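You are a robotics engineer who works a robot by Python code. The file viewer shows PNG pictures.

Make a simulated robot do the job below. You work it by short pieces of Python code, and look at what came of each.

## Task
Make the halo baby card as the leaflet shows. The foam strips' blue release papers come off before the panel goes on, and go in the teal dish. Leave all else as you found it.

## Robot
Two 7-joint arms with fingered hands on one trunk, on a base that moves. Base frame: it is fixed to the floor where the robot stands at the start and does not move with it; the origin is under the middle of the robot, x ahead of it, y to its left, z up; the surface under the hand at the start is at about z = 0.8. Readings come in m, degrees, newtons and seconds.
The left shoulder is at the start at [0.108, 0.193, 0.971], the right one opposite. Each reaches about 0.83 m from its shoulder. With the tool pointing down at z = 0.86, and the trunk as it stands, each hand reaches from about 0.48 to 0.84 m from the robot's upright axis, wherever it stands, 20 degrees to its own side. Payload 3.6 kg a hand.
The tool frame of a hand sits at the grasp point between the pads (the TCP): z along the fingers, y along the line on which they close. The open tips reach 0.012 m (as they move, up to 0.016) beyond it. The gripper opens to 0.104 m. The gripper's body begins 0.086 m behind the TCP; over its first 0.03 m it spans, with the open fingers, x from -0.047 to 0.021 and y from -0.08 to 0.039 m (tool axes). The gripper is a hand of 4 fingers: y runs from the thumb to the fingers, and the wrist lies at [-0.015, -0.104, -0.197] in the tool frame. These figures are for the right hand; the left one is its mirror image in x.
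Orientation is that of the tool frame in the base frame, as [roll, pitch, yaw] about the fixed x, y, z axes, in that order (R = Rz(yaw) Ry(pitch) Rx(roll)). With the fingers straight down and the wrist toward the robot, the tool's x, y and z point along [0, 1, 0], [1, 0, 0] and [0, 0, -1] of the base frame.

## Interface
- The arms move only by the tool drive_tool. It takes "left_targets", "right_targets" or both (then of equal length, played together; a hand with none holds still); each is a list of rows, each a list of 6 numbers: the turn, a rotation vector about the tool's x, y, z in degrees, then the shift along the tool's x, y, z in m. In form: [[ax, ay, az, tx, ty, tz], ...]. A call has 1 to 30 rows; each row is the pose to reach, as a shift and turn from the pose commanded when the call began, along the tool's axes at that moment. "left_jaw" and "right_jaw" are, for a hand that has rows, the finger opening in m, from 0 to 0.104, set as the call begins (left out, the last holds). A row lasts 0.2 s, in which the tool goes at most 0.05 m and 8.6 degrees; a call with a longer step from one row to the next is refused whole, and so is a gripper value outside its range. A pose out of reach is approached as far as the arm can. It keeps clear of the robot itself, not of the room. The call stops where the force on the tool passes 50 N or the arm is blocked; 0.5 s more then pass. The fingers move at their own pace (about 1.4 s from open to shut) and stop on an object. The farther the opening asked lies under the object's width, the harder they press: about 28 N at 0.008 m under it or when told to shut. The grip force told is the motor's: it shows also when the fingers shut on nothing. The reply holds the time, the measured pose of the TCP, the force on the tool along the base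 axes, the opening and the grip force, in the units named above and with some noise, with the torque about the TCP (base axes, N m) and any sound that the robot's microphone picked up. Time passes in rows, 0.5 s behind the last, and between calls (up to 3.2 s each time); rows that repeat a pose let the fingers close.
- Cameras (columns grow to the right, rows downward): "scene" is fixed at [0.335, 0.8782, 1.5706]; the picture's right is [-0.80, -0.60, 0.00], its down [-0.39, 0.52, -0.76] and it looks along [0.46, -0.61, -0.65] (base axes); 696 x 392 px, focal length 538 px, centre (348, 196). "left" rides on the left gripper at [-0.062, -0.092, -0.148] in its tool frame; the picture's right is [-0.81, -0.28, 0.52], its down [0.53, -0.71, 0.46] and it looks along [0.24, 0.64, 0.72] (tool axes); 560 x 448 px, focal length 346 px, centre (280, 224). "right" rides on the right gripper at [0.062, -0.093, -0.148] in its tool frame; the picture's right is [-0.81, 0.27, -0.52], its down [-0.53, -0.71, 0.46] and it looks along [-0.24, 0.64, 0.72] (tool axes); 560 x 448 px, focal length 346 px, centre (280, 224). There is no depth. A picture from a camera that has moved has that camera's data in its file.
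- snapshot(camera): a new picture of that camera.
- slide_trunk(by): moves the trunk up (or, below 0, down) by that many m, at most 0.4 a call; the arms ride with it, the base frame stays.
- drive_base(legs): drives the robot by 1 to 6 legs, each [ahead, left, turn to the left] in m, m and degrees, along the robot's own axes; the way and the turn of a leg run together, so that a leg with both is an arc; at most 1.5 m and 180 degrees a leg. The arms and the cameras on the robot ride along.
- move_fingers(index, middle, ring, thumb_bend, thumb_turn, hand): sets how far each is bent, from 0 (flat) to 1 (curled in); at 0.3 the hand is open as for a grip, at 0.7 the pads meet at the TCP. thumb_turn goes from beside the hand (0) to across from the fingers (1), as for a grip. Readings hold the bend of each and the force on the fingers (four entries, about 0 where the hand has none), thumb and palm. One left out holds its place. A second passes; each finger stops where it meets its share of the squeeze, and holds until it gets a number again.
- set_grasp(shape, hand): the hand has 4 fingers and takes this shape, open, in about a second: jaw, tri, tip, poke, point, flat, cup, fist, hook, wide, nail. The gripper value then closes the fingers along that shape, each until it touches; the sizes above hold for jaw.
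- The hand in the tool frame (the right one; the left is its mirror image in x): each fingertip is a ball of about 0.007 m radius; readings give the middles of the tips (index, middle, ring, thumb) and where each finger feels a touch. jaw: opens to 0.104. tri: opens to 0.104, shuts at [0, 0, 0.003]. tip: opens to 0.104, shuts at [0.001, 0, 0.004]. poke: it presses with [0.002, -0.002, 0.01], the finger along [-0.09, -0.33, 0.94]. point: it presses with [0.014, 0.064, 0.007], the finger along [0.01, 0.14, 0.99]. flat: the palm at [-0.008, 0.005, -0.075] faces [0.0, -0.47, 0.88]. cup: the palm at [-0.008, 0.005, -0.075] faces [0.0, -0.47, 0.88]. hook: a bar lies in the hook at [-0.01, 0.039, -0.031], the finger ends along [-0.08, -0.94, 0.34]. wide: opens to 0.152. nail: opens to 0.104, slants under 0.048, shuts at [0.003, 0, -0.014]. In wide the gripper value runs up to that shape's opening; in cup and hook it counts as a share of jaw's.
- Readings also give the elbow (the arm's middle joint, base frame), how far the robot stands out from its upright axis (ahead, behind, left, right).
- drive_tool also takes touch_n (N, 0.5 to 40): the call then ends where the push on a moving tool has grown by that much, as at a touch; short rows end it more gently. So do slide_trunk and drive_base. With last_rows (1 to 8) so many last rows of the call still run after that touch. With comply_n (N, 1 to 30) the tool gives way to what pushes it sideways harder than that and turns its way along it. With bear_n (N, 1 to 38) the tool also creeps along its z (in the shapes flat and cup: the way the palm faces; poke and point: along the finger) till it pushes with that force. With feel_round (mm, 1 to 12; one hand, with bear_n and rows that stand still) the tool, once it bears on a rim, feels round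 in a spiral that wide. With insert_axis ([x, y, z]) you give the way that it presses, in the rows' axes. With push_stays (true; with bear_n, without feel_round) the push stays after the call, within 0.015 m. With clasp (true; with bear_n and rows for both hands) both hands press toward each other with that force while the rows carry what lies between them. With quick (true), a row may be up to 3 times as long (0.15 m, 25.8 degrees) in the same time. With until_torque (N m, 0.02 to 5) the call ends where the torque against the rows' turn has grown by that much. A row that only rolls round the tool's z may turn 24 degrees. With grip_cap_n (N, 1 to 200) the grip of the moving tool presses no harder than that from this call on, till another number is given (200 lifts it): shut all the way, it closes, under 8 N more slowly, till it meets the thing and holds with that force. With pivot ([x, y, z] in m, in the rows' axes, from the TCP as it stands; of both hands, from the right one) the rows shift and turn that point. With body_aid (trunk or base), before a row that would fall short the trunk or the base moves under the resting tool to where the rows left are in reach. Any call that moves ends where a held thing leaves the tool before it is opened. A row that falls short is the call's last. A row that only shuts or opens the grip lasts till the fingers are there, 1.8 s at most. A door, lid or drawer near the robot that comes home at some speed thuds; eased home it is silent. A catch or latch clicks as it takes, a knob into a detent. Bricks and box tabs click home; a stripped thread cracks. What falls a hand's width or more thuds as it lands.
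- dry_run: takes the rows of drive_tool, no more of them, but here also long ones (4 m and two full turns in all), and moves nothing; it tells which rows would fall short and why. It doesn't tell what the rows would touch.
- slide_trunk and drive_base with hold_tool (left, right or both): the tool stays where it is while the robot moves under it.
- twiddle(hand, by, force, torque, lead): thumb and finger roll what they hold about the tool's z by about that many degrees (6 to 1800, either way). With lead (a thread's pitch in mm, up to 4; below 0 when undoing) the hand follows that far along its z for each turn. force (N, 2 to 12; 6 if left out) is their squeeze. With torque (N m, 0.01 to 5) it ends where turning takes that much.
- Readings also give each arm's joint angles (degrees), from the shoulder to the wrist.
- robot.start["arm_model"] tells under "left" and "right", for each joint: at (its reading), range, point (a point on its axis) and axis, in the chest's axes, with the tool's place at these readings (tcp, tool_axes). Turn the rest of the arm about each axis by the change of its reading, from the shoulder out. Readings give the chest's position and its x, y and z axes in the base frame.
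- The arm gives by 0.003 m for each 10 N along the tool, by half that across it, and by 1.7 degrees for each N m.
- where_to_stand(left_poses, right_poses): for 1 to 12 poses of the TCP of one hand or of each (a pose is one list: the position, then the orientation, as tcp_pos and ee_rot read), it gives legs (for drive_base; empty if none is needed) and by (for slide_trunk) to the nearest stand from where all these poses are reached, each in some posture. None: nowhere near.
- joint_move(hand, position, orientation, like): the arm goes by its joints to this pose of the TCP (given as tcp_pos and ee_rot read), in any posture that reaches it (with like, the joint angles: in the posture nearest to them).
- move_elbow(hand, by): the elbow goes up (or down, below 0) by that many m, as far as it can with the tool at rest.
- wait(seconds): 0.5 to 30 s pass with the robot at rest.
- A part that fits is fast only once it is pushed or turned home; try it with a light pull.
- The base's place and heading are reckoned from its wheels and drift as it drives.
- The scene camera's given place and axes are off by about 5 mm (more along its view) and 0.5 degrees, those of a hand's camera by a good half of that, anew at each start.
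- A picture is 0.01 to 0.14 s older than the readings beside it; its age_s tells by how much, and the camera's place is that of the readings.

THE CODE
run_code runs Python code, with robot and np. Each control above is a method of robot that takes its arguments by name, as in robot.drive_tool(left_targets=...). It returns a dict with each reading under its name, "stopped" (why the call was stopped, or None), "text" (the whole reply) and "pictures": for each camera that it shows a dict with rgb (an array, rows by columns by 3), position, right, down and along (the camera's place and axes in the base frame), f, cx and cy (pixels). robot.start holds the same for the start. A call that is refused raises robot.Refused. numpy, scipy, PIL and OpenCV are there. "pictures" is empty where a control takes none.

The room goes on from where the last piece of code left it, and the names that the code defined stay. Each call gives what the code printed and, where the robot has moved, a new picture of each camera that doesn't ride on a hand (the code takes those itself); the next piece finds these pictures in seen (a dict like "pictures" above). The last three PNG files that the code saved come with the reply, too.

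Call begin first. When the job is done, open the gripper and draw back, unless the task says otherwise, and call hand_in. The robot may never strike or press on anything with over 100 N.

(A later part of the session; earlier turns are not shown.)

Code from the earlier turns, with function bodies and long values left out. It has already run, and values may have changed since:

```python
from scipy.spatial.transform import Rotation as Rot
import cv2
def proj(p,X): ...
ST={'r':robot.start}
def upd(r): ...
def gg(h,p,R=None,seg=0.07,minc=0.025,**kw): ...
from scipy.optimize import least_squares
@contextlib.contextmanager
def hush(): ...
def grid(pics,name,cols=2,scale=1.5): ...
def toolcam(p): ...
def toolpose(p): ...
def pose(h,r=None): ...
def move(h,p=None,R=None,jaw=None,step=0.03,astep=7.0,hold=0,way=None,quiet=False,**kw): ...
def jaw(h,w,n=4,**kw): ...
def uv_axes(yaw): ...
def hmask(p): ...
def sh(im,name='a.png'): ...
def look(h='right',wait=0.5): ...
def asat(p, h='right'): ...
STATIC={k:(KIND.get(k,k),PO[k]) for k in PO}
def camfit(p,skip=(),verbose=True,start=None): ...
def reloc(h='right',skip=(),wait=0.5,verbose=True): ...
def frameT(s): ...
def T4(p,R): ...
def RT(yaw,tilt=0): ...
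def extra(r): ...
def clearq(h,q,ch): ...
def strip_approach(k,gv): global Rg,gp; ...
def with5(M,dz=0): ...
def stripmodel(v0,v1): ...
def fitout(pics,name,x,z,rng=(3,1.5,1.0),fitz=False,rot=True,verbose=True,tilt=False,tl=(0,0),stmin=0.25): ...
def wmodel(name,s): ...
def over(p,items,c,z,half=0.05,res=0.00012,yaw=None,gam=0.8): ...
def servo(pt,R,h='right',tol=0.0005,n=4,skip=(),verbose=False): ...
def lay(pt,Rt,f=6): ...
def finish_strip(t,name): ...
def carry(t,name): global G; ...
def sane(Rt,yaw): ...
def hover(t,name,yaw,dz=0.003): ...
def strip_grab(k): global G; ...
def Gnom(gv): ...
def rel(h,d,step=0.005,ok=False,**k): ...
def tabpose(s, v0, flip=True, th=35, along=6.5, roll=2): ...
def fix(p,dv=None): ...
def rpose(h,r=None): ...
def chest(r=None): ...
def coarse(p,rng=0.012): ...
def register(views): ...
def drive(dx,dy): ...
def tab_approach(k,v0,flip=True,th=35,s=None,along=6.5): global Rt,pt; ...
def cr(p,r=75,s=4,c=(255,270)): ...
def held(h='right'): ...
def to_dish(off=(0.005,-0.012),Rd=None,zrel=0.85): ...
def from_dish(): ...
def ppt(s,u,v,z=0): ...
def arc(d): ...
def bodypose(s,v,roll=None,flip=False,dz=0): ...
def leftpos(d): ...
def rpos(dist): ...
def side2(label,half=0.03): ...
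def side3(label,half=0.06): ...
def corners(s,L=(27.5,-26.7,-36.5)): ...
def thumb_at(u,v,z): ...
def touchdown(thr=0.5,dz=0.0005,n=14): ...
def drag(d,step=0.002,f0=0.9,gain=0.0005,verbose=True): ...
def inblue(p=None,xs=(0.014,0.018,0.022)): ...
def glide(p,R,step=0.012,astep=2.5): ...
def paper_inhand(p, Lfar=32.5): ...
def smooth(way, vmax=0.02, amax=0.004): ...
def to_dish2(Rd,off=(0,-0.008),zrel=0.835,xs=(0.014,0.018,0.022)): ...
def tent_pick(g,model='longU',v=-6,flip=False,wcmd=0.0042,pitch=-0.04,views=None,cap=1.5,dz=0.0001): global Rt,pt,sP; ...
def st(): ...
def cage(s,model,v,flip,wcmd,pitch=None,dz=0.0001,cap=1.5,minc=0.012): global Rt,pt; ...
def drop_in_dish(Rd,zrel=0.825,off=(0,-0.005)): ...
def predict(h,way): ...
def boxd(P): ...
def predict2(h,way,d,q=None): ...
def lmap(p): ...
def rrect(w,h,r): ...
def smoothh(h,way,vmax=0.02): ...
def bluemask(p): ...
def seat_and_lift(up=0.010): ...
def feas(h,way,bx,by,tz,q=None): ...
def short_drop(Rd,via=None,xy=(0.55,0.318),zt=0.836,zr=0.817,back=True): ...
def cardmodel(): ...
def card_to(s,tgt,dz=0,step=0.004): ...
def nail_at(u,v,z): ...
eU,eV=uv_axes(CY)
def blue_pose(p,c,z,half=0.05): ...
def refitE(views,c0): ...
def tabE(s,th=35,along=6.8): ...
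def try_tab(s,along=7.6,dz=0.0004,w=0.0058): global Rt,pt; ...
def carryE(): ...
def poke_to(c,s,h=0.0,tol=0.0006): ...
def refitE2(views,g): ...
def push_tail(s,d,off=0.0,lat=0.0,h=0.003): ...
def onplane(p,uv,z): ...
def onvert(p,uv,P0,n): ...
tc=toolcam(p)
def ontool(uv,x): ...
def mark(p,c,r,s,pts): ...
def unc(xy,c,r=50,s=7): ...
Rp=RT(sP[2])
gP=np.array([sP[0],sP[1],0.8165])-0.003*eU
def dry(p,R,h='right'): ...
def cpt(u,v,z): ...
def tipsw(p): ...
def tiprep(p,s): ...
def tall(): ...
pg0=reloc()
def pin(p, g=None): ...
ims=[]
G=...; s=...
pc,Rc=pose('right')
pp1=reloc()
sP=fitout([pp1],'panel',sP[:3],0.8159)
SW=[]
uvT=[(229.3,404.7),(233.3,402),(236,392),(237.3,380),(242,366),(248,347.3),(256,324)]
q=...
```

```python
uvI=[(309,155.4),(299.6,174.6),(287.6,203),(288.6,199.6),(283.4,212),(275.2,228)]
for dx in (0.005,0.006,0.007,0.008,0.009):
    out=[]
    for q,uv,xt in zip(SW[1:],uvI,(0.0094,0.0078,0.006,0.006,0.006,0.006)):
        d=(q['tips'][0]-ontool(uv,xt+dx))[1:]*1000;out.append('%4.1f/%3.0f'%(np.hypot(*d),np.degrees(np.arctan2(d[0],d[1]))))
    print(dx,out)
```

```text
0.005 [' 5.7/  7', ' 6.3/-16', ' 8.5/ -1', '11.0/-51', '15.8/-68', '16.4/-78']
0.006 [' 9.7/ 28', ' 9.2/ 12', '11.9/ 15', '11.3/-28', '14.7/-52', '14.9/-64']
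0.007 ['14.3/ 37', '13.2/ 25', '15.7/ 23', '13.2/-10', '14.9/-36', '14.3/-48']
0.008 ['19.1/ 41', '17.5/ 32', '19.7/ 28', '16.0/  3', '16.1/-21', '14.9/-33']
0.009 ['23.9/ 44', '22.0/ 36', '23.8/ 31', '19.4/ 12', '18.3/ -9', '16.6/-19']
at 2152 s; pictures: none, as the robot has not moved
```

```python
def tracker(p,G,hw=(61,47.5),maskfn=None):
    # p: picture; G: part frame in the tool frame at that picture
    tcam=toolcam(p);g=cv2.cvtColor(p['rgb'],cv2.COLOR_RGB2GRAY)
    c=np.array([[-1,-1],[1,-1],[1,1],[-1,1]])*np.array(hw)/1000;W=G[:3,3]+c@G[:3,:2].T
    m=np.zeros(g.shape,np.uint8);cv2.fillPoly(m,[proj(tcam,W).astype(np.int32)],255)
    hm=cv2.dilate(hmask(p),np.ones((17,17),np.uint8));cv2.line(hm,(235,400),(320,310),255,85);m[hm>0]=0
    f=cv2.goodFeaturesToTrack(g,200,0.03,4,mask=m).reshape(-1,2)
    d=np.array(tcam['along'])+np.outer(f[:,0]+0.5-tcam['cx'],tcam['right'])/tcam['f']+np.outer(f[:,1]+0.5-tcam['cy'],tcam['down'])/tcam['f']
    n=G[:3,2];X=tcam['position']+d*(((G[:3,3]-tcam['position'])@n)/(d@n))[:,None];L=(X-G[:3,3])@G[:3,:3]
    def nrm(g):
        g=g.astype(np.float32);b=cv2.GaussianBlur(g,(0,0),6);return np.clip(128+400*(cv2.GaussianBlur(g,(0,0),0.6)-b)/(b+5),0,255).astype(np.uint8)
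    g0=nrm(g)
    def fn(q):
        g1=nrm(cv2.cvtColor(q['rgb'],cv2.COLOR_RGB2GRAY))
        f1,s,e=cv2.calcOpticalFlowPyrLK(g0,g1,f.reshape(-1,1,2),None,winSize=(17,17),maxLevel=2);ok=s.ravel()>0;f1=f1.reshape(-1,2)
        def TT(x):
            D=np.eye(4);D[:3,:3]=Rot.from_rotvec(x[:3]*0.01).as_matrix();D[:3,3]=x[3:]/1000;return G@D
        def res(x):
            T=TT(x);return (proj(tcam,T[:3,3]+L[ok]@T[:3,:3].T)-0.5-f1[ok]).ravel()
        so=least_squares(res,np.zeros(6),loss='cauchy',f_scale=0.3);return TT(so.x),np.median(np.abs(so.fun))
    return fn
def edges(Gx,G0):
    # sink (mm, tool z) of near edge and far edge at the grip, shift in x,y, yaw and roll
    f=lambda T,u,v:(T[:3,3]+T[:3,:2]@[u/1000,v/1000])*1000
    a=f(Gx,0,-49)-f(G0,0,-49);b=f(Gx,0,49)-f(G0,0,49);rv=Rot.from_matrix(G0[:3,:3].T@Gx[:3,:3]).as_rotvec(degrees=True)
    return 'near %.1f far %.1f dx %.1f dy %.1f yaw %.1f roll %.1f'%(a[2],b[2],(a[0]+b[0])/2,(a[1]+b[1])/2,rv[2],rv[1])
def panel_down(voff=0.0,tilt=0.0,zt=0.8172,uoff=-0.003):
    global sP,gP,Rp
    Rp=RT(sP[2],tilt);gP=np.array([sP[0],sP[1],zt])+uoff*eU+voff*eV
    with hush():
        assert gg('right',gP+[-0.006,0,0.05],Rp,seg=0.07)
        assert gg('right',gP+[0,0,0.02],Rp,seg=0.02)
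    p=servo(gP+[0,0,0.016],Rp)
    for dz in (0.008,0.004,0.002,0.001,0):
        r=move('right',gP+[0,0,dz],Rp,step=0.004,quiet=True)
        if max(r['right_finger forces'])>0.6: print('touch at',dz,r['right_finger forces'],r.get('right_touch'));break
    p=reloc(verbose=False);print(tiprep(p,sP).tolist());return p
def creep(up=0.005,n=10,dt=1.0,lim=4):
    global TRK,GP_0
    p=reloc(verbose=False);GP_0=np.linalg.inv(T4(*toolpose(p)))@frameT(sP)
    with hush(): s=fitout([p],'panel',sP[:3],0.8159)
    GP_0=np.linalg.inv(T4(*toolpose(p)))@frameT(s);print('in hand',(GP_0[:3,3]*1000).round(1));TRK=tracker(p,GP_0);tall()
    pc,Rc=pose('right');r=move('right',pc+[0,0,up],Rc,step=0.003,quiet=True);t0=r['clock']-0.7
    for k in range(n):
        q=look(wait=0 if k==0 else dt);Gx,e=TRK(q);r=ST['r'];print('%.1f'%(r['clock']-t0),edges(Gx,GP_0),'e %.2f'%e,r['right_grip_width'],r['right_finger forces'])
        if max(abs((Gx[:3,3]+Gx[:3,1]*v-GP_0[:3,3]-GP_0[:3,1]*v)[2]) for v in (-0.049,0.049))*1000>lim: break
    tall();return q
def panel_release(up=0.005):
    global sP
    pc,Rc=pose('right');move('right',pc+[0,0,-0.001],Rc,quiet=True)
    r=jaw('right',0.104,n=6,grip_cap_n=200)
    move('right',pc+[0,0,0.025],Rc,step=0.006,quiet=True);p=reloc(skip=('panel',),verbose=False)
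    with hush(): assert gg('right',[0.78,0.25,0.88],RT(10),seg=0.1)
    p=reloc(skip=('panel',),verbose=False);sP=fitout([p],'panel',sP[:3],0.8159);STATIC['panel']=('panel',sP);return p
r=upd(robot.set_grasp(shape='jaw',hand='right'));r=jaw('right',0.104,n=4)
p=panel_down(voff=0.0,tilt=0.3,zt=0.8172)
r=jaw('right',0.09,n=8,grip_cap_n=1);tall()
q=creep()
sh(q['rgb'],'a.png')
```

```text
servo err mm [ 0.17 -0.41 -0.48] its 2
[[-8.7, 58.8, -1.2], [7.9, 59.8, -2.0], [23.9, 60.2, 1.5], [-2.9, -58.7, 0.5]]
w 0.093 gf 1.2 ff [1.7, 0.1, 0.7, 0.1, 2.4, 0.0] F [0.4, -0.6, 0.4] 
 touch [[0.0064, 0.0489, 0.0023], None, [-0.0281, 0.0493, 0.0018], [0.001, -0.0501, 0.0011]] 
 tips [[0.0064, 0.0567, 0.0037], [-0.0113, 0.0558, 0.0045], [-0.028, 0.0549, -0.0004], [0.0001, -0.0562, 0.0015]] None
in hand [-3.  -0.2  1.8]
w 0.093 gf 1.1 ff [1.6, 0.0, 0.7, 0.0, 2.4, 0.1] F [-0.3, -0.1, 1.3] 
 touch [[0.006, 0.0491, 0.0021], None, [-0.0282, 0.0486, 0.0024], [0.0, -0.0496, 0.001]] 
 tips [[0.0064, 0.0567, 0.0037], [-0.0113, 0.0558, 0.0045], [-0.028, 0.0549, -0.0004], [0.0001, -0.0562, 0.0015]] None
0.7 near -0.7 far 6.6 dx 0.2 dy 2.6 yaw 0.7 roll -0.1 e 0.06 0.0928 [1.0, 0.2, 0.0, 0.0, 1.0, 0.1]
w 0.0928 gf 0.5 ff [1.0, 0.2, 0.0, 0.0, 1.0, 0.1] F [-0.7, 2.4, 1.8] 
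 touch [[0.0057, 0.052, 0.0077], None, None, [0.0, -0.0474, 0.0002]] 
 tips [[0.006, 0.0544, 0.004], [-0.0113, 0.0558, 0.0045], [-0.0279, 0.0536, -0.0001], [-0.0004, -0.054, 0.0019]] None
at 2168 s; pictures: scene, a.png
```

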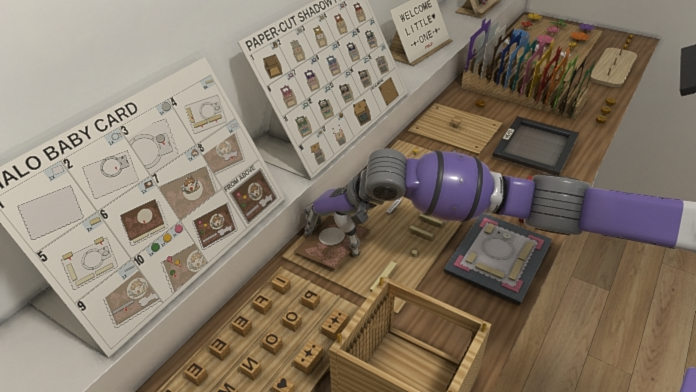

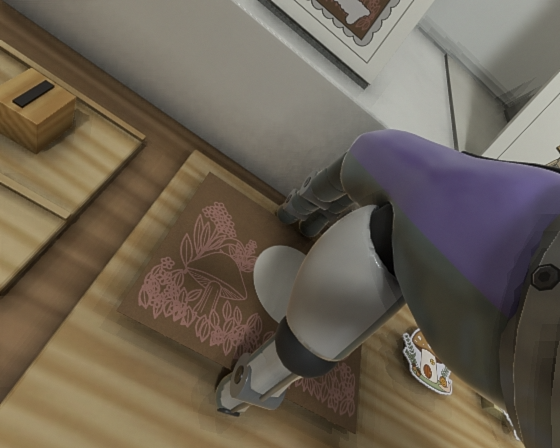

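```python
pc,Rc=pose('right');move('right',pc+[0,0,-0.002],Rc,step=0.001,quiet=True)
p=panel_release()
p=panel_down(voff=0.0,tilt=0.0,zt=0.8168)
r=jaw('right',0.085,n=8,grip_cap_n=10);tall()
q=creep()
sh(q['rgb'],'a.png')
```

```text
fit panel [0.8141 0.2874 4.0289 0.8159] n 330 med 0.14
servo err mm [ 0.51  1.92 -1.22] its 3
[[-8.7, 57.0, -1.1], [8.4, 59.0, -2.2], [24.7, 59.4, 2.4], [-2.6, -60.0, 0.3]]
w 0.0915 gf 10.0 ff [7.9, 2.2, 2.0, 0.0, 12.3, 0.0] F [-0.3, 0.2, 1.3] 
 touch [[0.0062, 0.0495, 0.0011], [-0.0108, 0.0498, 0.0013], [-0.0278, 0.0501, 0.0014], [-0.0003, -0.0489, 0.0021]] 
 tips [[0.0053, 0.0546, 0.0033], [-0.0108, 0.0554, 0.0041], [-0.0284, 0.0553, 0.0006], [0.0, -0.0541, 0.0022]] None
in hand [-2.7  0.5  2.1]
w 0.0915 gf 9.8 ff [7.9, 2.2, 2.0, 0.0, 12.3, 0.0] F [0.0, 0.7, 1.6] 
 touch [[0.0063, 0.05, -0.0002], [-0.0111, 0.0498, 0.0007], [-0.0283, 0.0497, 0.0012], [0.0002, -0.0497, 0.0023]] 
 tips [[0.0053, 0.0546, 0.0033], [-0.0108, 0.0554, 0.0041], [-0.0284, 0.0553, 0.0006], [0.0, -0.0541, 0.0022]] None
0.7 near 14.9 far -27.8 dx -0.0 dy -6.2 yaw 1.6 roll -0.9 e 0.28 0.0801 [1.6, 0.0, 0.1, 0.1, 2.3, 0.0]
w 0.0801 gf 3.4 ff [1.6, 0.0, 0.1, 0.1, 2.3, 0.0] F [-0.6, 1.3, 1.9] 
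 touch [[0.0079, 0.0378, -0.0275], None, None, [0.0003, -0.0367, 0.0096]] 
 tips [[0.0062, 0.0433, 0.0051], [-0.0106, 0.0492, 0.0055], [-0.0274, 0.0531, 0.0018], [0.0004, -0.0388, 0.0041]] None
at 2195 s; pictures: scene, a.png
```

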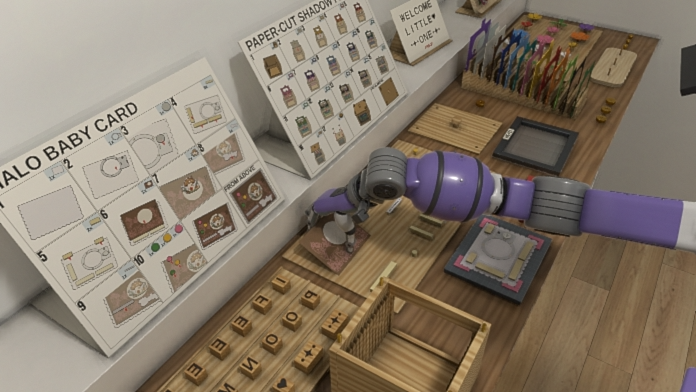

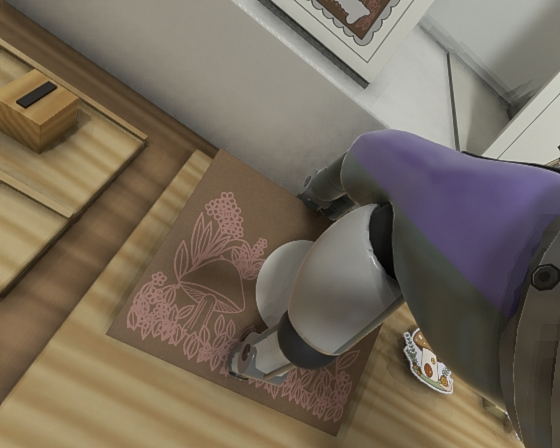

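```python
print(ST['r']['right_bend'])
r=upd(robot.move_fingers(index=0.3,middle=0.3,ring=0.3,hand='right'));tall()
q1=look()
pc,Rc=pose('right')
r=move('right',pc+[0,0,0.014],Rc,step=0.0012,quiet=True);tall()
q2=look()
grid([q1,q2],'a.png',2,1.4)
```

```text
[0.41, 0.38, 0.35, 0.41, 0.99]
w 0.0672 gf 3.3 ff [3.1, 0.0, 0.0, 0.1, 2.6, 0.1] F [1.9, 0.7, 3.9] 
 touch [[0.0079, 0.0348, -0.0303], None, None, [0.0001, -0.0371, 0.0105]] 
 tips [[0.0062, 0.0417, 0.0058], [-0.0111, 0.0591, 0.004], [-0.0273, 0.0592, -0.0003], [-0.0001, -0.0405, 0.0039]] None
right pos [0.8092, 0.2975, 0.8259] rot [180.0, -0.2, 94.6] F [0.8, 0.2, 1.2] w 0.0753 gf 0.8 ff [0.7, 0.0, 0.0, 0.1, 1.1, 0.0] el [0.4586, 0.127, 0.9798] stop stopped in row 5 (right hand): the held thing left the tool; the commanded pose is now the measured one
w 0.0753 gf 0.8 ff [0.7, 0.0, 0.0, 0.1, 1.1, 0.0] F [0.8, 0.2, 1.2] 
 touch [[0.0077, 0.0338, -0.029], None, None, [0.0002, -0.0358, 0.0102]] 
 tips [[0.0063, 0.0506, 0.0047], [-0.0111, 0.0591, 0.004], [-0.0273, 0.0592, -0.0003], [-0.0008, -0.0385, 0.0037]] stopped in row 5 (right hand): the held thing left the tool; the commanded pose is now the measured one
at 2199 s; pictures: scene, a.png
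```

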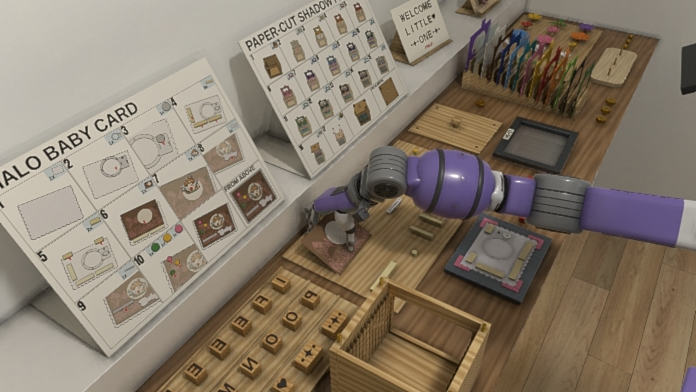

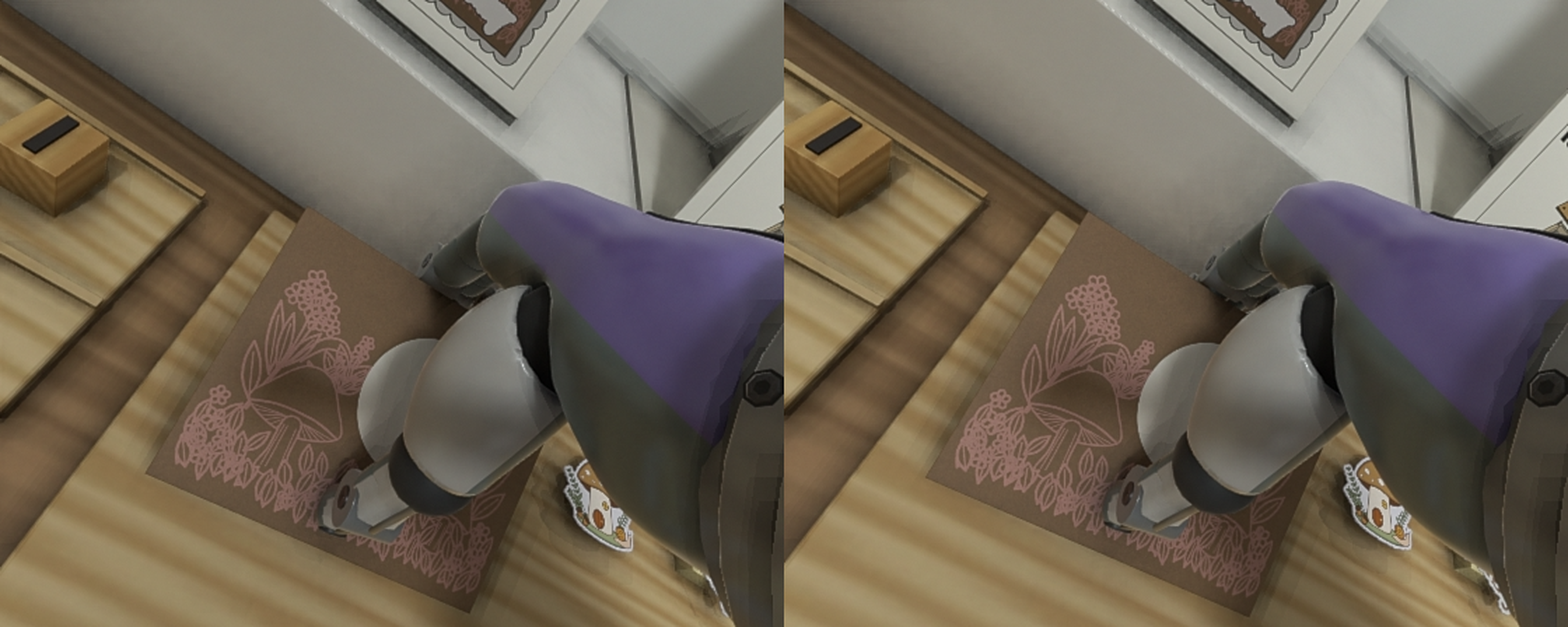

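```python
r=upd(robot.move_fingers(index=0.27,hand='right'));tall()
pc,Rc=pose('right')
r=glide(pc+[0,0,0.006],Rp,step=0.0012);tall()
q1=look()
r=glide(pc+[0,0,0.012],Rp,step=0.0012);tall()
q2=look()
grid([q1,q2],'a.png',2,1.4)
```

```text
w 0.0781 gf 0.3 ff [0.3, 0.1, 0.0, 0.0, 0.7, 0.0] F [0.5, 0.5, 1.1] 
 touch [None, None, None, [0.0004, -0.0363, 0.0112]] 
 tips [[0.007, 0.0541, 0.0042], [-0.0111, 0.0591, 0.004], [-0.0273, 0.0592, -0.0003], [-0.0008, -0.0385, 0.0037]] None
w 0.0803 gf 0.1 ff [0.0, 0.1, 0.0, 0.0, 0.0, 0.1] F [0.3, 0.8, -0.7] 
 touch None 
 tips [[0.0058, 0.0576, 0.0026], [-0.0111, 0.0591, 0.004], [-0.0273, 0.0592, -0.0003], [-0.0008, -0.0385, 0.0037]] None
w 0.0863 gf 0.0 ff [0.0, 0.1, 0.1, 0.1, 0.0, 0.1] F [1.1, -0.7, -0.7] 
 touch None 
 tips [[0.0067, 0.0634, 0.0013], [-0.0111, 0.0591, 0.004], [-0.0273, 0.0592, -0.0003], [0.0002, -0.0389, 0.005]] None
at 2203 s; pictures: scene, a.png
```

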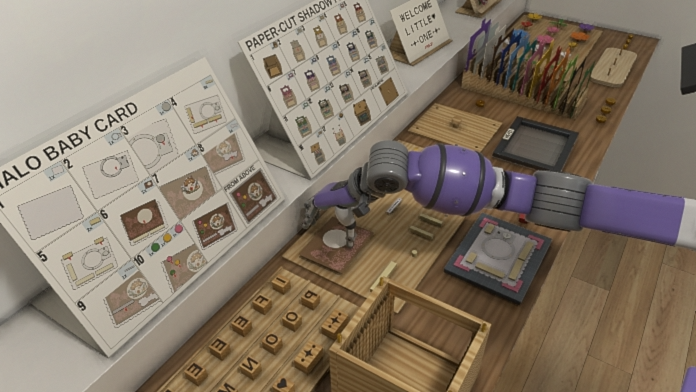

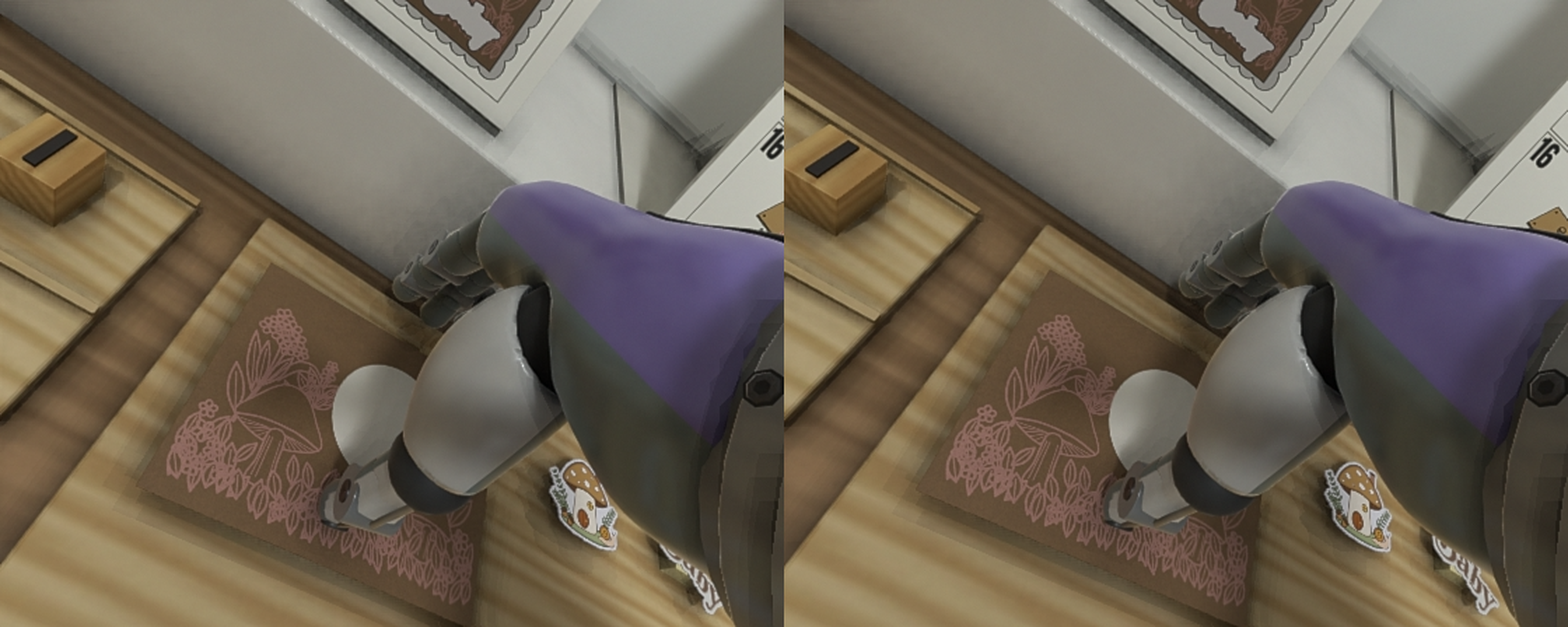

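```python
with hush(): assert gg('right',[0.80,0.28,0.87],Rp,seg=0.1)
with hush(): assert gg('right',[0.78,0.24,0.88],RT(10),seg=0.1)
p=reloc(skip=('panel',))
def findpanel(p,g):
    best=None
    for dx in np.arange(-0.016,0.0161,0.004):
        for dyaw in (-4,0,4):
            with hush(): s=fitout([p],'panel',[g[0]+dx,g[1],g[2]+dyaw],0.8159)
            W,N=wmodel('panel',s);a=proj(p,W+N*0.0012).astype(np.float32);b=proj(p,W-N*0.0012).astype(np.float32);im=p['rgb'].astype(np.float32)
            sc=np.median(np.linalg.norm(cv2.remap(im,a[:,:1],a[:,1:],1)-cv2.remap(im,b[:,:1],b[:,1:],1),axis=2))
            if best is None or sc>best[0]: best=(sc,s)
    return best[1]
sP=findpanel(p,sP);print(sP)
sh(over(p,[('panel',sP)],sP,0.8159,half=0.09,res=0.00025),'a.png')
```

```text
camfit n 161 d [ 0.08 -0.12  0.73  0.7   0.39 -0.29] sd [0.41 0.59 0.69] tool [0.7796 0.2396 0.8811] cmd [0.7798 0.2401 0.8804]
[0.8068 0.2877 6.3277 0.8159]
at 2206 s; pictures: scene, a.png
```

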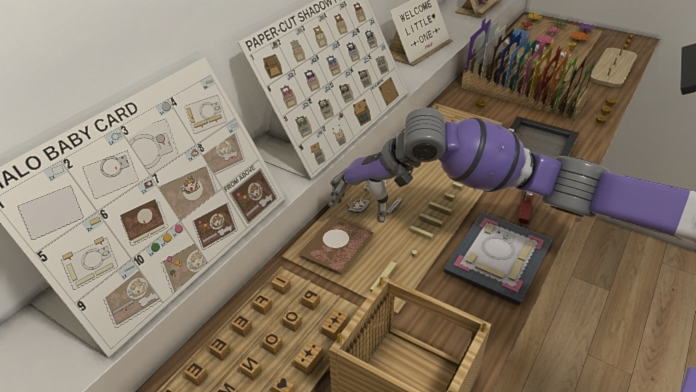

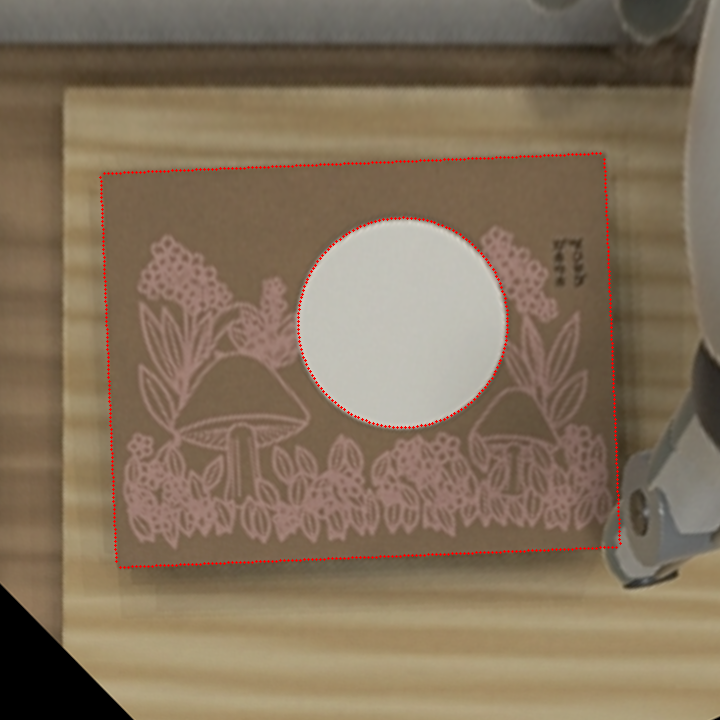

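```python
STATIC['panel']=('panel',sP)
with hush(): assert gg('right',[0.68,0.16,0.90],RT(4),seg=0.1)
def mf(**k): return upd(robot.move_fingers(hand='right',**k))
SM=[]
mf(index=0.0,middle=0.4,ring=0.3,thumb_bend=0.3,thumb_turn=1.0)
for b in (0.42,0.36,0.32,0.28):
    mf(middle=b);q=look(wait=1.5);SM.append(q);print(b,ST['r']['right_fingertips'][1])
cs=[tuple(int(v) for v in proj(tc,q['tips'][1])+[10,-12]) for q in SM];print(cs)
sh(np.hstack([mark(q,c,36,6,proj(tc,q['tips'][1:2])) for q,c in zip(SM,cs)]),'a.png')
```

```text
0.42 [-0.0112, 0.044, 0.0039]
0.36 [-0.0102, 0.0511, 0.0043]
0.32 [-0.011, 0.0558, 0.0039]
0.28 [-0.0107, 0.0622, 0.0041]
[(315, 227), (316, 219), (319, 214), (320, 207)]
at 2219 s; pictures: scene, a.png
```

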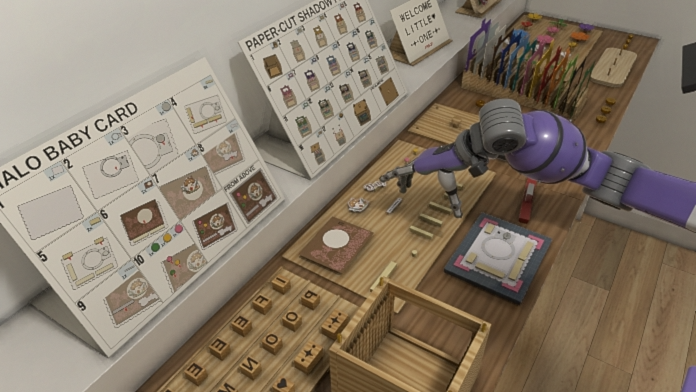

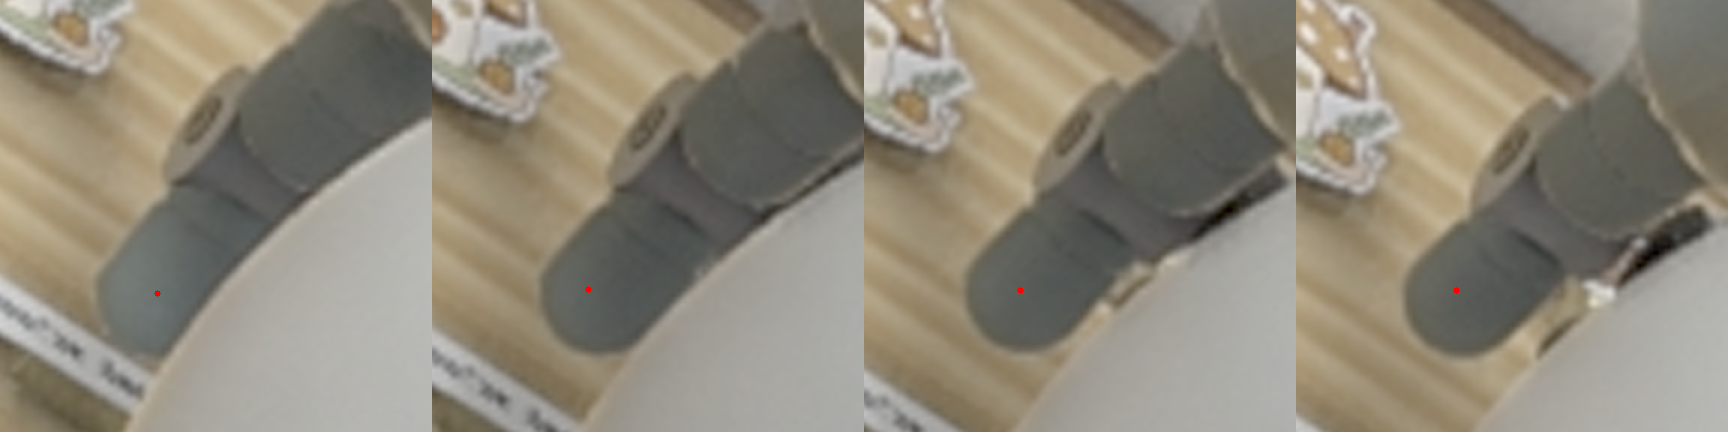

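```python
pts_=[(203,122),(648-432,128),(1073-864,132),(1512-1296,150)]
uvM=[(c[0]-36+a/6,c[1]-36+b/6) for (a,b),c in zip(pts_,cs)]
for dx in (0.006,0.007,0.0075,0.008,0.009):
    out=[]
    for q,uv in zip(SM,uvM):
        d=(q['tips'][1]-ontool(uv,-0.011+dx))[1:]*1000;out.append('%4.1f/%3.0f'%(np.hypot(*d),np.degrees(np.arctan2(d[0],d[1]))))
    print(dx,out)
```

```text
0.006 ['17.4/-48', '17.6/-40', '17.1/-37', '16.6/-23']
0.007 ['17.4/-38', '17.9/-30', '17.6/-26', '17.9/-13']
0.0075 ['17.6/-32', '18.3/-25', '18.1/-21', '18.7/ -9']
0.008 ['18.0/-27', '18.9/-20', '18.8/-16', '19.6/ -4']
0.009 ['19.1/-18', '20.3/-11', '20.3/ -8', '21.7/  3']
at 2219 s; pictures: none, as the robot has not moved
```

```python
PSI=5.7;AXM=np.array([-0.0055,0.0075,0])
def panel_down2(zt=0.8168,voff=0.0,uoff=0.0,tilt=0.0):
    global gP,Rp
    Rp=RT(sP[2]+PSI,tilt);a,b=uv_axes(sP[2]);gP=np.array([sP[0],sP[1],zt])-Rp@AXM+uoff*a+voff*b
    with hush():
        assert gg('right',gP+[-0.006,0,0.05],Rp,seg=0.07)
        assert gg('right',gP+[0,0,0.02],Rp,seg=0.02)
    p=servo(gP+[0,0,0.016],Rp);print(tiprep(p,sP).tolist())
    for dz in (0.008,0.004,0.002,0.001,0):
        r=move('right',gP+[0,0,dz],Rp,step=0.004,quiet=True)
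        if max(r['right_finger forces'])>0.6: print('touch at',dz,r['right_finger forces'],r.get('right_touch'));break
    p=reloc(verbose=False);print(tiprep(p,sP).tolist());return p
r=upd(robot.drive_tool(right_targets=[[0]*6],grip_cap_n=2))
mf(index=0.17,middle=0.25,ring=0.17,thumb_bend=0.35,thumb_turn=1.0);upd(robot.wait(seconds=2));tall()
p=panel_down2();tall()
sh(p['rgb'],'a.png')
```

```text
w 0.1356 gf 0.1 ff [0.0, 0.1, 0.0, 0.1, 0.0, 0.0] F [0.0, -0.6, 0.0] 
 touch None 
 tips [[0.0087, 0.0891, -0.0175], [-0.0108, 0.0647, 0.0045], [-0.0297, 0.0733, -0.0061], [-0.0008, -0.0594, 0.0005]] None
servo err mm [-0.18  0.3  -0.4 ] its 1
[[-17.9, 48.0, 14.1], [-0.3, 61.1, 13.8], [17.2, 67.7, 22.7], [2.1, -66.7, 14.9]]
[[-18.9, 59.8, 2.3], [0.1, 64.5, -0.2], [17.6, 71.2, 8.7], [2.2, -64.3, 0.6]]
w 0.1106 gf 0.0 ff [0.1, 0.0, 0.1, 0.1, 0.0, 0.0] F [0.4, 0.1, 1.0] 
 touch None 
 tips [[0.0078, 0.0656, 0.0002], [-0.0116, 0.0684, 0.0028], [-0.0297, 0.0733, -0.0061], [-0.0009, -0.06, 0.0016]] None
at 2232 s; pictures: scene, a.png
```

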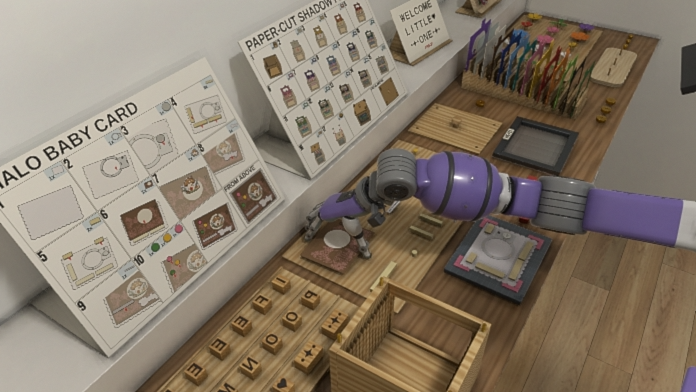

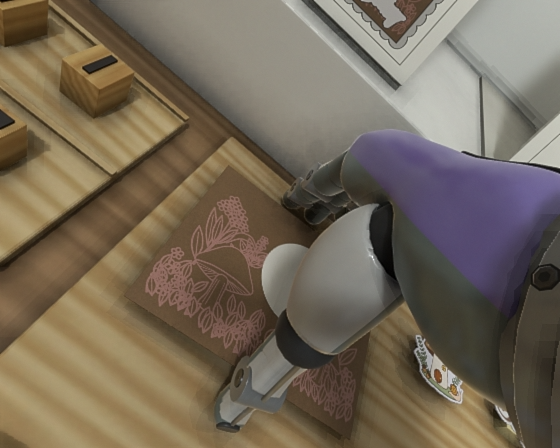

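```python
for k in range(4):
    r=upd(robot.wait(seconds=1));print(r['right_bend'],np.array(r['right_fingertips'])[:,1:].tolist(),r['right_finger forces'])
print(r['text'])
```

```text
[0.25, 0.25, 0.21, 0.34, 0.98] [[0.0676, -0.0005], [0.0684, 0.0028], [0.0733, -0.0061], [-0.06, 0.0016]] [0.1, 0.1, 0.0, 0.0, 0.0, 0.0]
[0.24, 0.25, 0.21, 0.34, 0.98] [[0.0676, -0.0005], [0.0684, 0.0028], [0.0733, -0.0061], [-0.06, 0.0016]] [0.0, 0.0, 0.0, 0.1, 0.0, 0.0]
[0.22, 0.25, 0.21, 0.34, 0.98] [[0.071, -0.0028], [0.0684, 0.0028], [0.0733, -0.0061], [-0.06, 0.0016]] [0.0, 0.1, 0.1, 0.1, 0.0, 0.0]
[0.18, 0.25, 0.21, 0.23, 0.98] [[0.0738, -0.0058], [0.0684, 0.0028], [0.0733, -0.0061], [-0.0609, 0.0002]] [0.0, 0.0, 0.0, 0.1, 0.0, 0.0]
clock: 2236.5
left_tcp_pos: [0.3268, 0.9358, 1.0911]
left_ee_rot: [-179.9, 0.1, 140.2]
left_force: [0.8, 0.4, 0.7]
left_mean force: [0.19, 0.42, 0.2]
left_torque: [-0.01, 0.04, -0.02]
left_grip_width: 0.0195
left_grip_force: 0.1
left_shape: jaw
left_bend: [0.62, 0.62, 0.62, 0.63, 1.0]
left_finger forces: [0.0, 0.1, 0.1, 0.0, 0.1, 0.0]
left_fingertips: [[-0.0054, 0.0168, 0.0045], [0.0112, 0.0167, 0.0043], [0.0272, 0.0181, -0.0001], [0.0006, -0.0179, 0.003]]
left_joint angles: [92.4, 131.0, -40.3, 97.7, 97.0, -77.1, 29.2]
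left_elbow: [0.0055, 0.7497, 1.1819]
right_tcp_pos: [0.7942, 0.2992, 0.8184]
right_ee_rot: [179.9, 0.0, 102.5]
right_force: [-0.7, 0.0, 0.3]
right_mean force: [-0.01, -0.33, 0.18]
right_torque: [0.03, 0.0, -0.01]
right_grip_width: 0.1203
right_grip_force: 0.1
right_shape: fingers
right_bend: [0.18, 0.25, 0.21, 0.23, 0.98]
right_finger forces: [0.0, 0.0, 0.0, 0.1, 0.0, 0.0]
right_fingertips: [[0.0077, 0.0738, -0.0058], [-0.0116, 0.0684, 0.0028], [-0.0297, 0.0733, -0.0061], [-0.0001, -0.0609, 0.0002]]
right_joint angles: [104.3, 5.9, -53.0, 54.1, 36.7, -69.5, 25.6]
right_elbow: [0.4578, 0.11, 0.9661]
trunk travel left (down, up): [-0.289, 0.248]
robot x, y, heading: [0.0633, 0.3063, 0.3]
stands out: [0.815, 0.286, 0.69, 0.28]
chest position: [0.1382, 0.3094, 1.0723]
chest axes: [[0.821, 0.0025, -0.5709], [-0.003, 1.0, 0.0], [0.5709, 0.0017, 0.821]]
at 2236 s; pictures: scene
```

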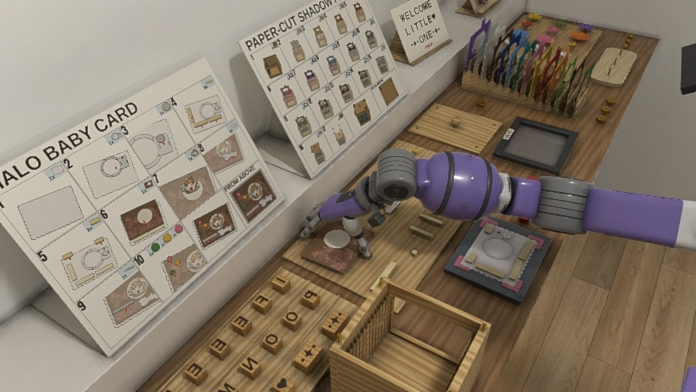

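```python
r=upd(robot.drive_tool(right_targets=[[0]*6],grip_cap_n=200))
mf(index=0.17,middle=0.275,ring=0.17,thumb_bend=0.33,thumb_turn=1.0);upd(robot.wait(seconds=1.5));print(ST['r']['right_bend']);tall()
p=reloc(verbose=False);print(tiprep(p,sP).tolist())
```

```text
[0.17, 0.27, 0.17, 0.33, 0.97]
w 0.1173 gf 0.0 ff [0.1, 0.0, 0.1, 0.0, 0.1, 0.0] F [-0.3, -0.3, 0.1] 
 touch None 
 tips [[0.0077, 0.0757, -0.0058], [-0.011, 0.0641, 0.0032], [-0.0298, 0.0772, -0.0064], [0.0004, -0.056, 0.0035]] None
[[-19.9, 70.0, 8.2], [-0.1, 60.3, -0.8], [17.3, 75.2, 8.8], [0.4, -60.3, -1.5]]
at 2240 s; pictures: scene
```

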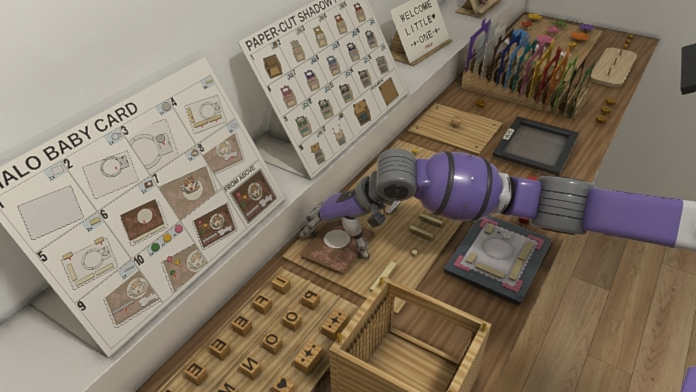

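```python
a,b=uv_axes(sP[2]);pc,Rc=pose('right')
move('right',pc-0.0037*b+[0,0,-0.001],Rp,step=0.001,quiet=True)
def close_thumb(b0,fT=1.5,db=0.005,bmax=0.43):
    b_=b0
    while b_<bmax:
        r=mf(thumb_bend=b_);f=r['right_finger forces'];print('%.3f'%b_,f,np.array(r['right_fingertips'])[[1,3],1:].tolist(),r['right_grip_force'])
        if min(f[1],f[4])>fT: break
        b_+=db if max(f[1],f[4])>0.3 else 2*db
    return b_
bT=close_thumb(0.36);tall()
```

```text
0.360 [0.0, 0.0, 0.1, 0.0, 0.1, 0.1] [[0.0641, 0.0032], [-0.0519, 0.0034]] 0.2
0.370 [0.0, 0.1, 0.1, 0.1, 0.0, 0.0] [[0.0641, 0.0032], [-0.0519, 0.0034]] 0.1
0.380 [0.1, 0.0, 0.0, 0.0, 0.1, 0.0] [[0.0641, 0.0032], [-0.0519, 0.0034]] 0.1
0.390 [0.0, 0.0, 0.0, 0.1, 0.0, 0.0] [[0.0641, 0.0032], [-0.0519, 0.0034]] 0.1
0.400 [0.1, 0.1, 0.0, 0.1, 0.0, 0.0] [[0.0641, 0.0032], [-0.0519, 0.0034]] 0.0
0.410 [0.1, 0.0, 0.0, 0.0, 0.1, 0.1] [[0.0641, 0.0032], [-0.0512, 0.0032]] 0.1
0.420 [0.1, 0.1, 0.0, 0.0, 0.0, 0.0] [[0.0641, 0.0032], [-0.0512, 0.0032]] 0.1
w 0.1127 gf 0.1 ff [0.1, 0.1, 0.0, 0.0, 0.0, 0.0] F [-0.7, -0.6, -0.8] 
 touch None 
 tips [[0.0077, 0.0757, -0.0058], [-0.011, 0.0641, 0.0032], [-0.0298, 0.0772, -0.0064], [0.0004, -0.0512, 0.0032]] None
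at 2247 s; pictures: scene
```

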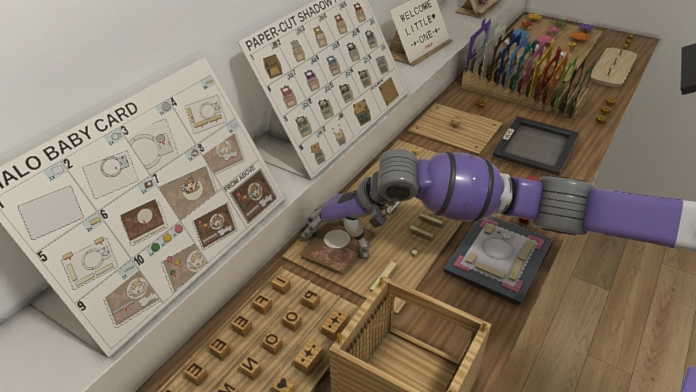

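```python
print(ST['r']['right_bend'])
for k in range(3):
    r=upd(robot.wait(seconds=1));print(r['right_bend'],np.array(r['right_fingertips'])[:,1:].tolist(),r['right_finger forces'],r['right_mean force'])
p=reloc(verbose=False);print(tiprep(p,sP).tolist())
sh(np.hstack([mark(p,(300,215),50,7,[]),mark(p,(240,380),50,7,[])]),'a.png')
```

```text
[0.17, 0.27, 0.17, 0.33, 0.99]
[0.17, 0.27, 0.17, 0.33, 0.99] [[0.0757, -0.0058], [0.0641, 0.0032], [0.0772, -0.0064], [-0.0512, 0.0032]] [0.0, 0.1, 0.1, 0.0, 0.0, 0.1] [-0.05, -0.24, -0.14]
[0.17, 0.27, 0.17, 0.33, 0.99] [[0.0757, -0.0058], [0.0641, 0.0032], [0.0772, -0.0064], [-0.0512, 0.0032]] [0.0, 0.0, 0.0, 0.0, 0.0, 0.1] [0.21, -0.03, -0.21]
[0.17, 0.27, 0.17, 0.33, 0.99] [[0.0757, -0.0058], [0.0641, 0.0032], [0.0772, -0.0064], [-0.0512, 0.0032]] [0.1, 0.0, 0.0, 0.1, 0.0, 0.0] [0.14, -0.08, -0.08]
[[-20.0, 61.5, 7.6], [-0.3, 51.8, -1.5], [17.2, 66.7, 7.9], [-0.2, -64.1, -1.1]]
at 2251 s; pictures: scene, a.png
```

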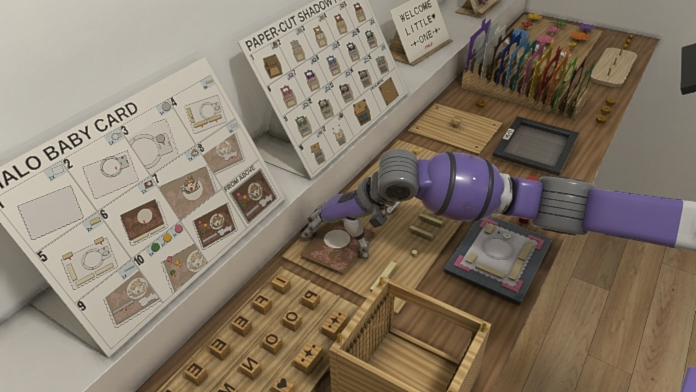

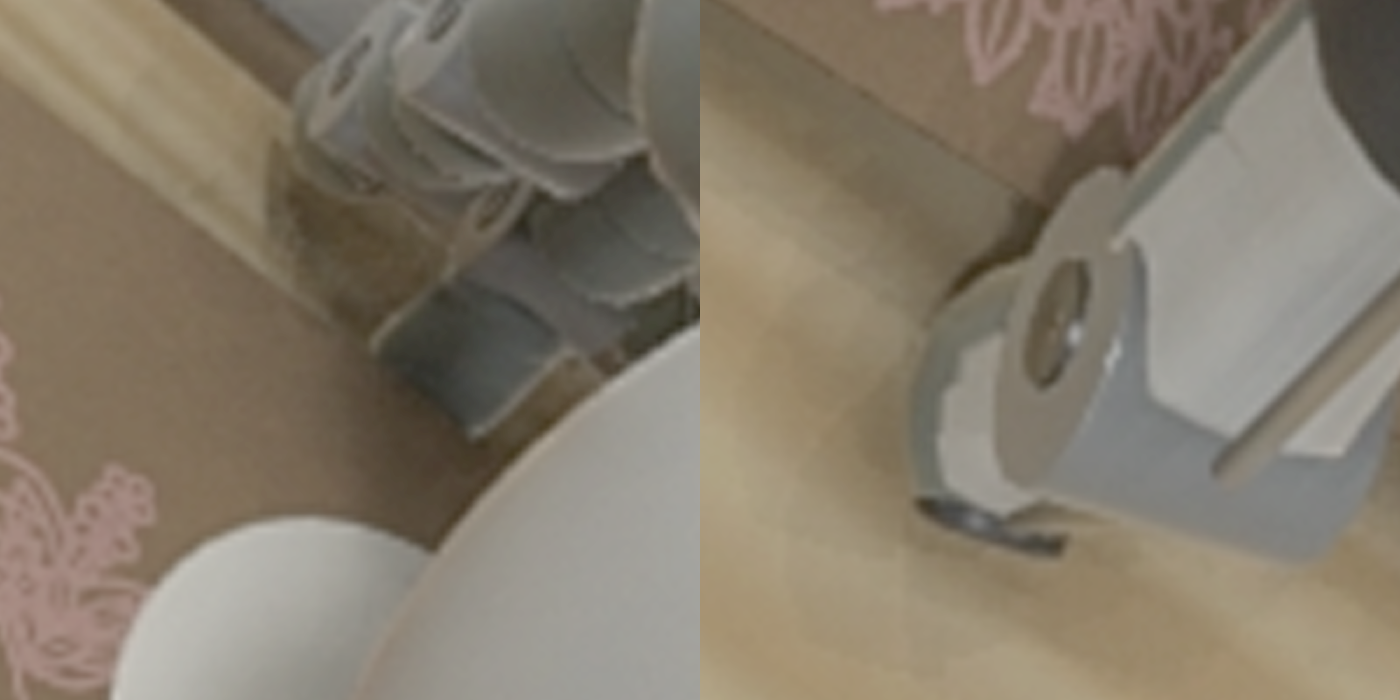

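```python
print(ST['r']['right_tcp_pos'],ST['r']['right_ee_rot'],pose('right')[0],gP)
p=look();q=camfit(p,skip=('panel',));print(toolpose(p)[0],toolpose(q)[0])
s=findpanel(p,sP);print(s,sP);print(tiprep(p,s).tolist())
sh(over(p,[('panel',s)],sP,0.8159,half=0.09,res=0.00025),'a.png')
r=mf(thumb_bend=0.42);print(r['text'][:200]);print([l for l in r['text'].split('\n') if 'right' in l or ':' not in l])
```

```text
[0.7927, 0.2991, 0.8171] [-179.9, -0.3, 102.5] [0.7933 0.2911 0.8178] [0.7983 0.2916 0.8168]
camfit n 0 d [0. 0. 0. 0. 0. 0.] sd [1.2 1.2 1.2] tool [0.7951 0.2905 0.8158] cmd [0.7933 0.2911 0.8178]
[0.7951 0.2905 0.8158] [0.7951 0.2905 0.8158]
[0.8031 0.2866 7.1625 0.8159] [0.8068 0.2877 6.3277 0.8159]
[[-18.9, 67.3, 5.6], [0.7, 57.3, -3.5], [18.3, 71.9, 5.9], [-1.0, -58.6, -3.1]]
clock: 2252.0
left_tcp_pos: [0.3268, 0.9358, 1.0911]
left_ee_rot: [-179.9, 0.1, 140.2]
left_force: [0.0, -0.7, 1.1]
left_mean force: [0.06, -0.02, 0.07]
left_torque: [-0.01, -0.03, 0.03]
left_grip_wid
['right_tcp_pos: [0.7927, 0.2991, 0.8171]', 'right_ee_rot: [-179.9, -0.3, 102.5]', 'right_force: [-0.4, 0.8, 0.8]', 'right_mean force: [0.05, 0.25, -0.12]', 'right_torque: [0.01, 0.01, 0.02]', 'right_grip_width: 0.1127', 'right_grip_force: 0.1', 'right_shape: fingers', 'right_bend: [0.17, 0.27, 0.17, 0.33, 0.99]', 'right_finger forces: [0.1, 0.1, 0.0, 0.0, 0.0, 0.1]', 'right_fingertips: [[0.0077, 0.0757, -0.0058], [-0.011, 0.0641, 0.0032], [-0.0298, 0.0772, -0.0064], [0.0004, -0.0512, 0.0032]]', 'right_joint angles: [103.8, 6.4, -52.7, 55.3, 36.8, -69.9, 25.9]', 'right_elbow: [0.4543, 0.1095, 0.9665]']
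at 2252 s; pictures: scene, a.png
```

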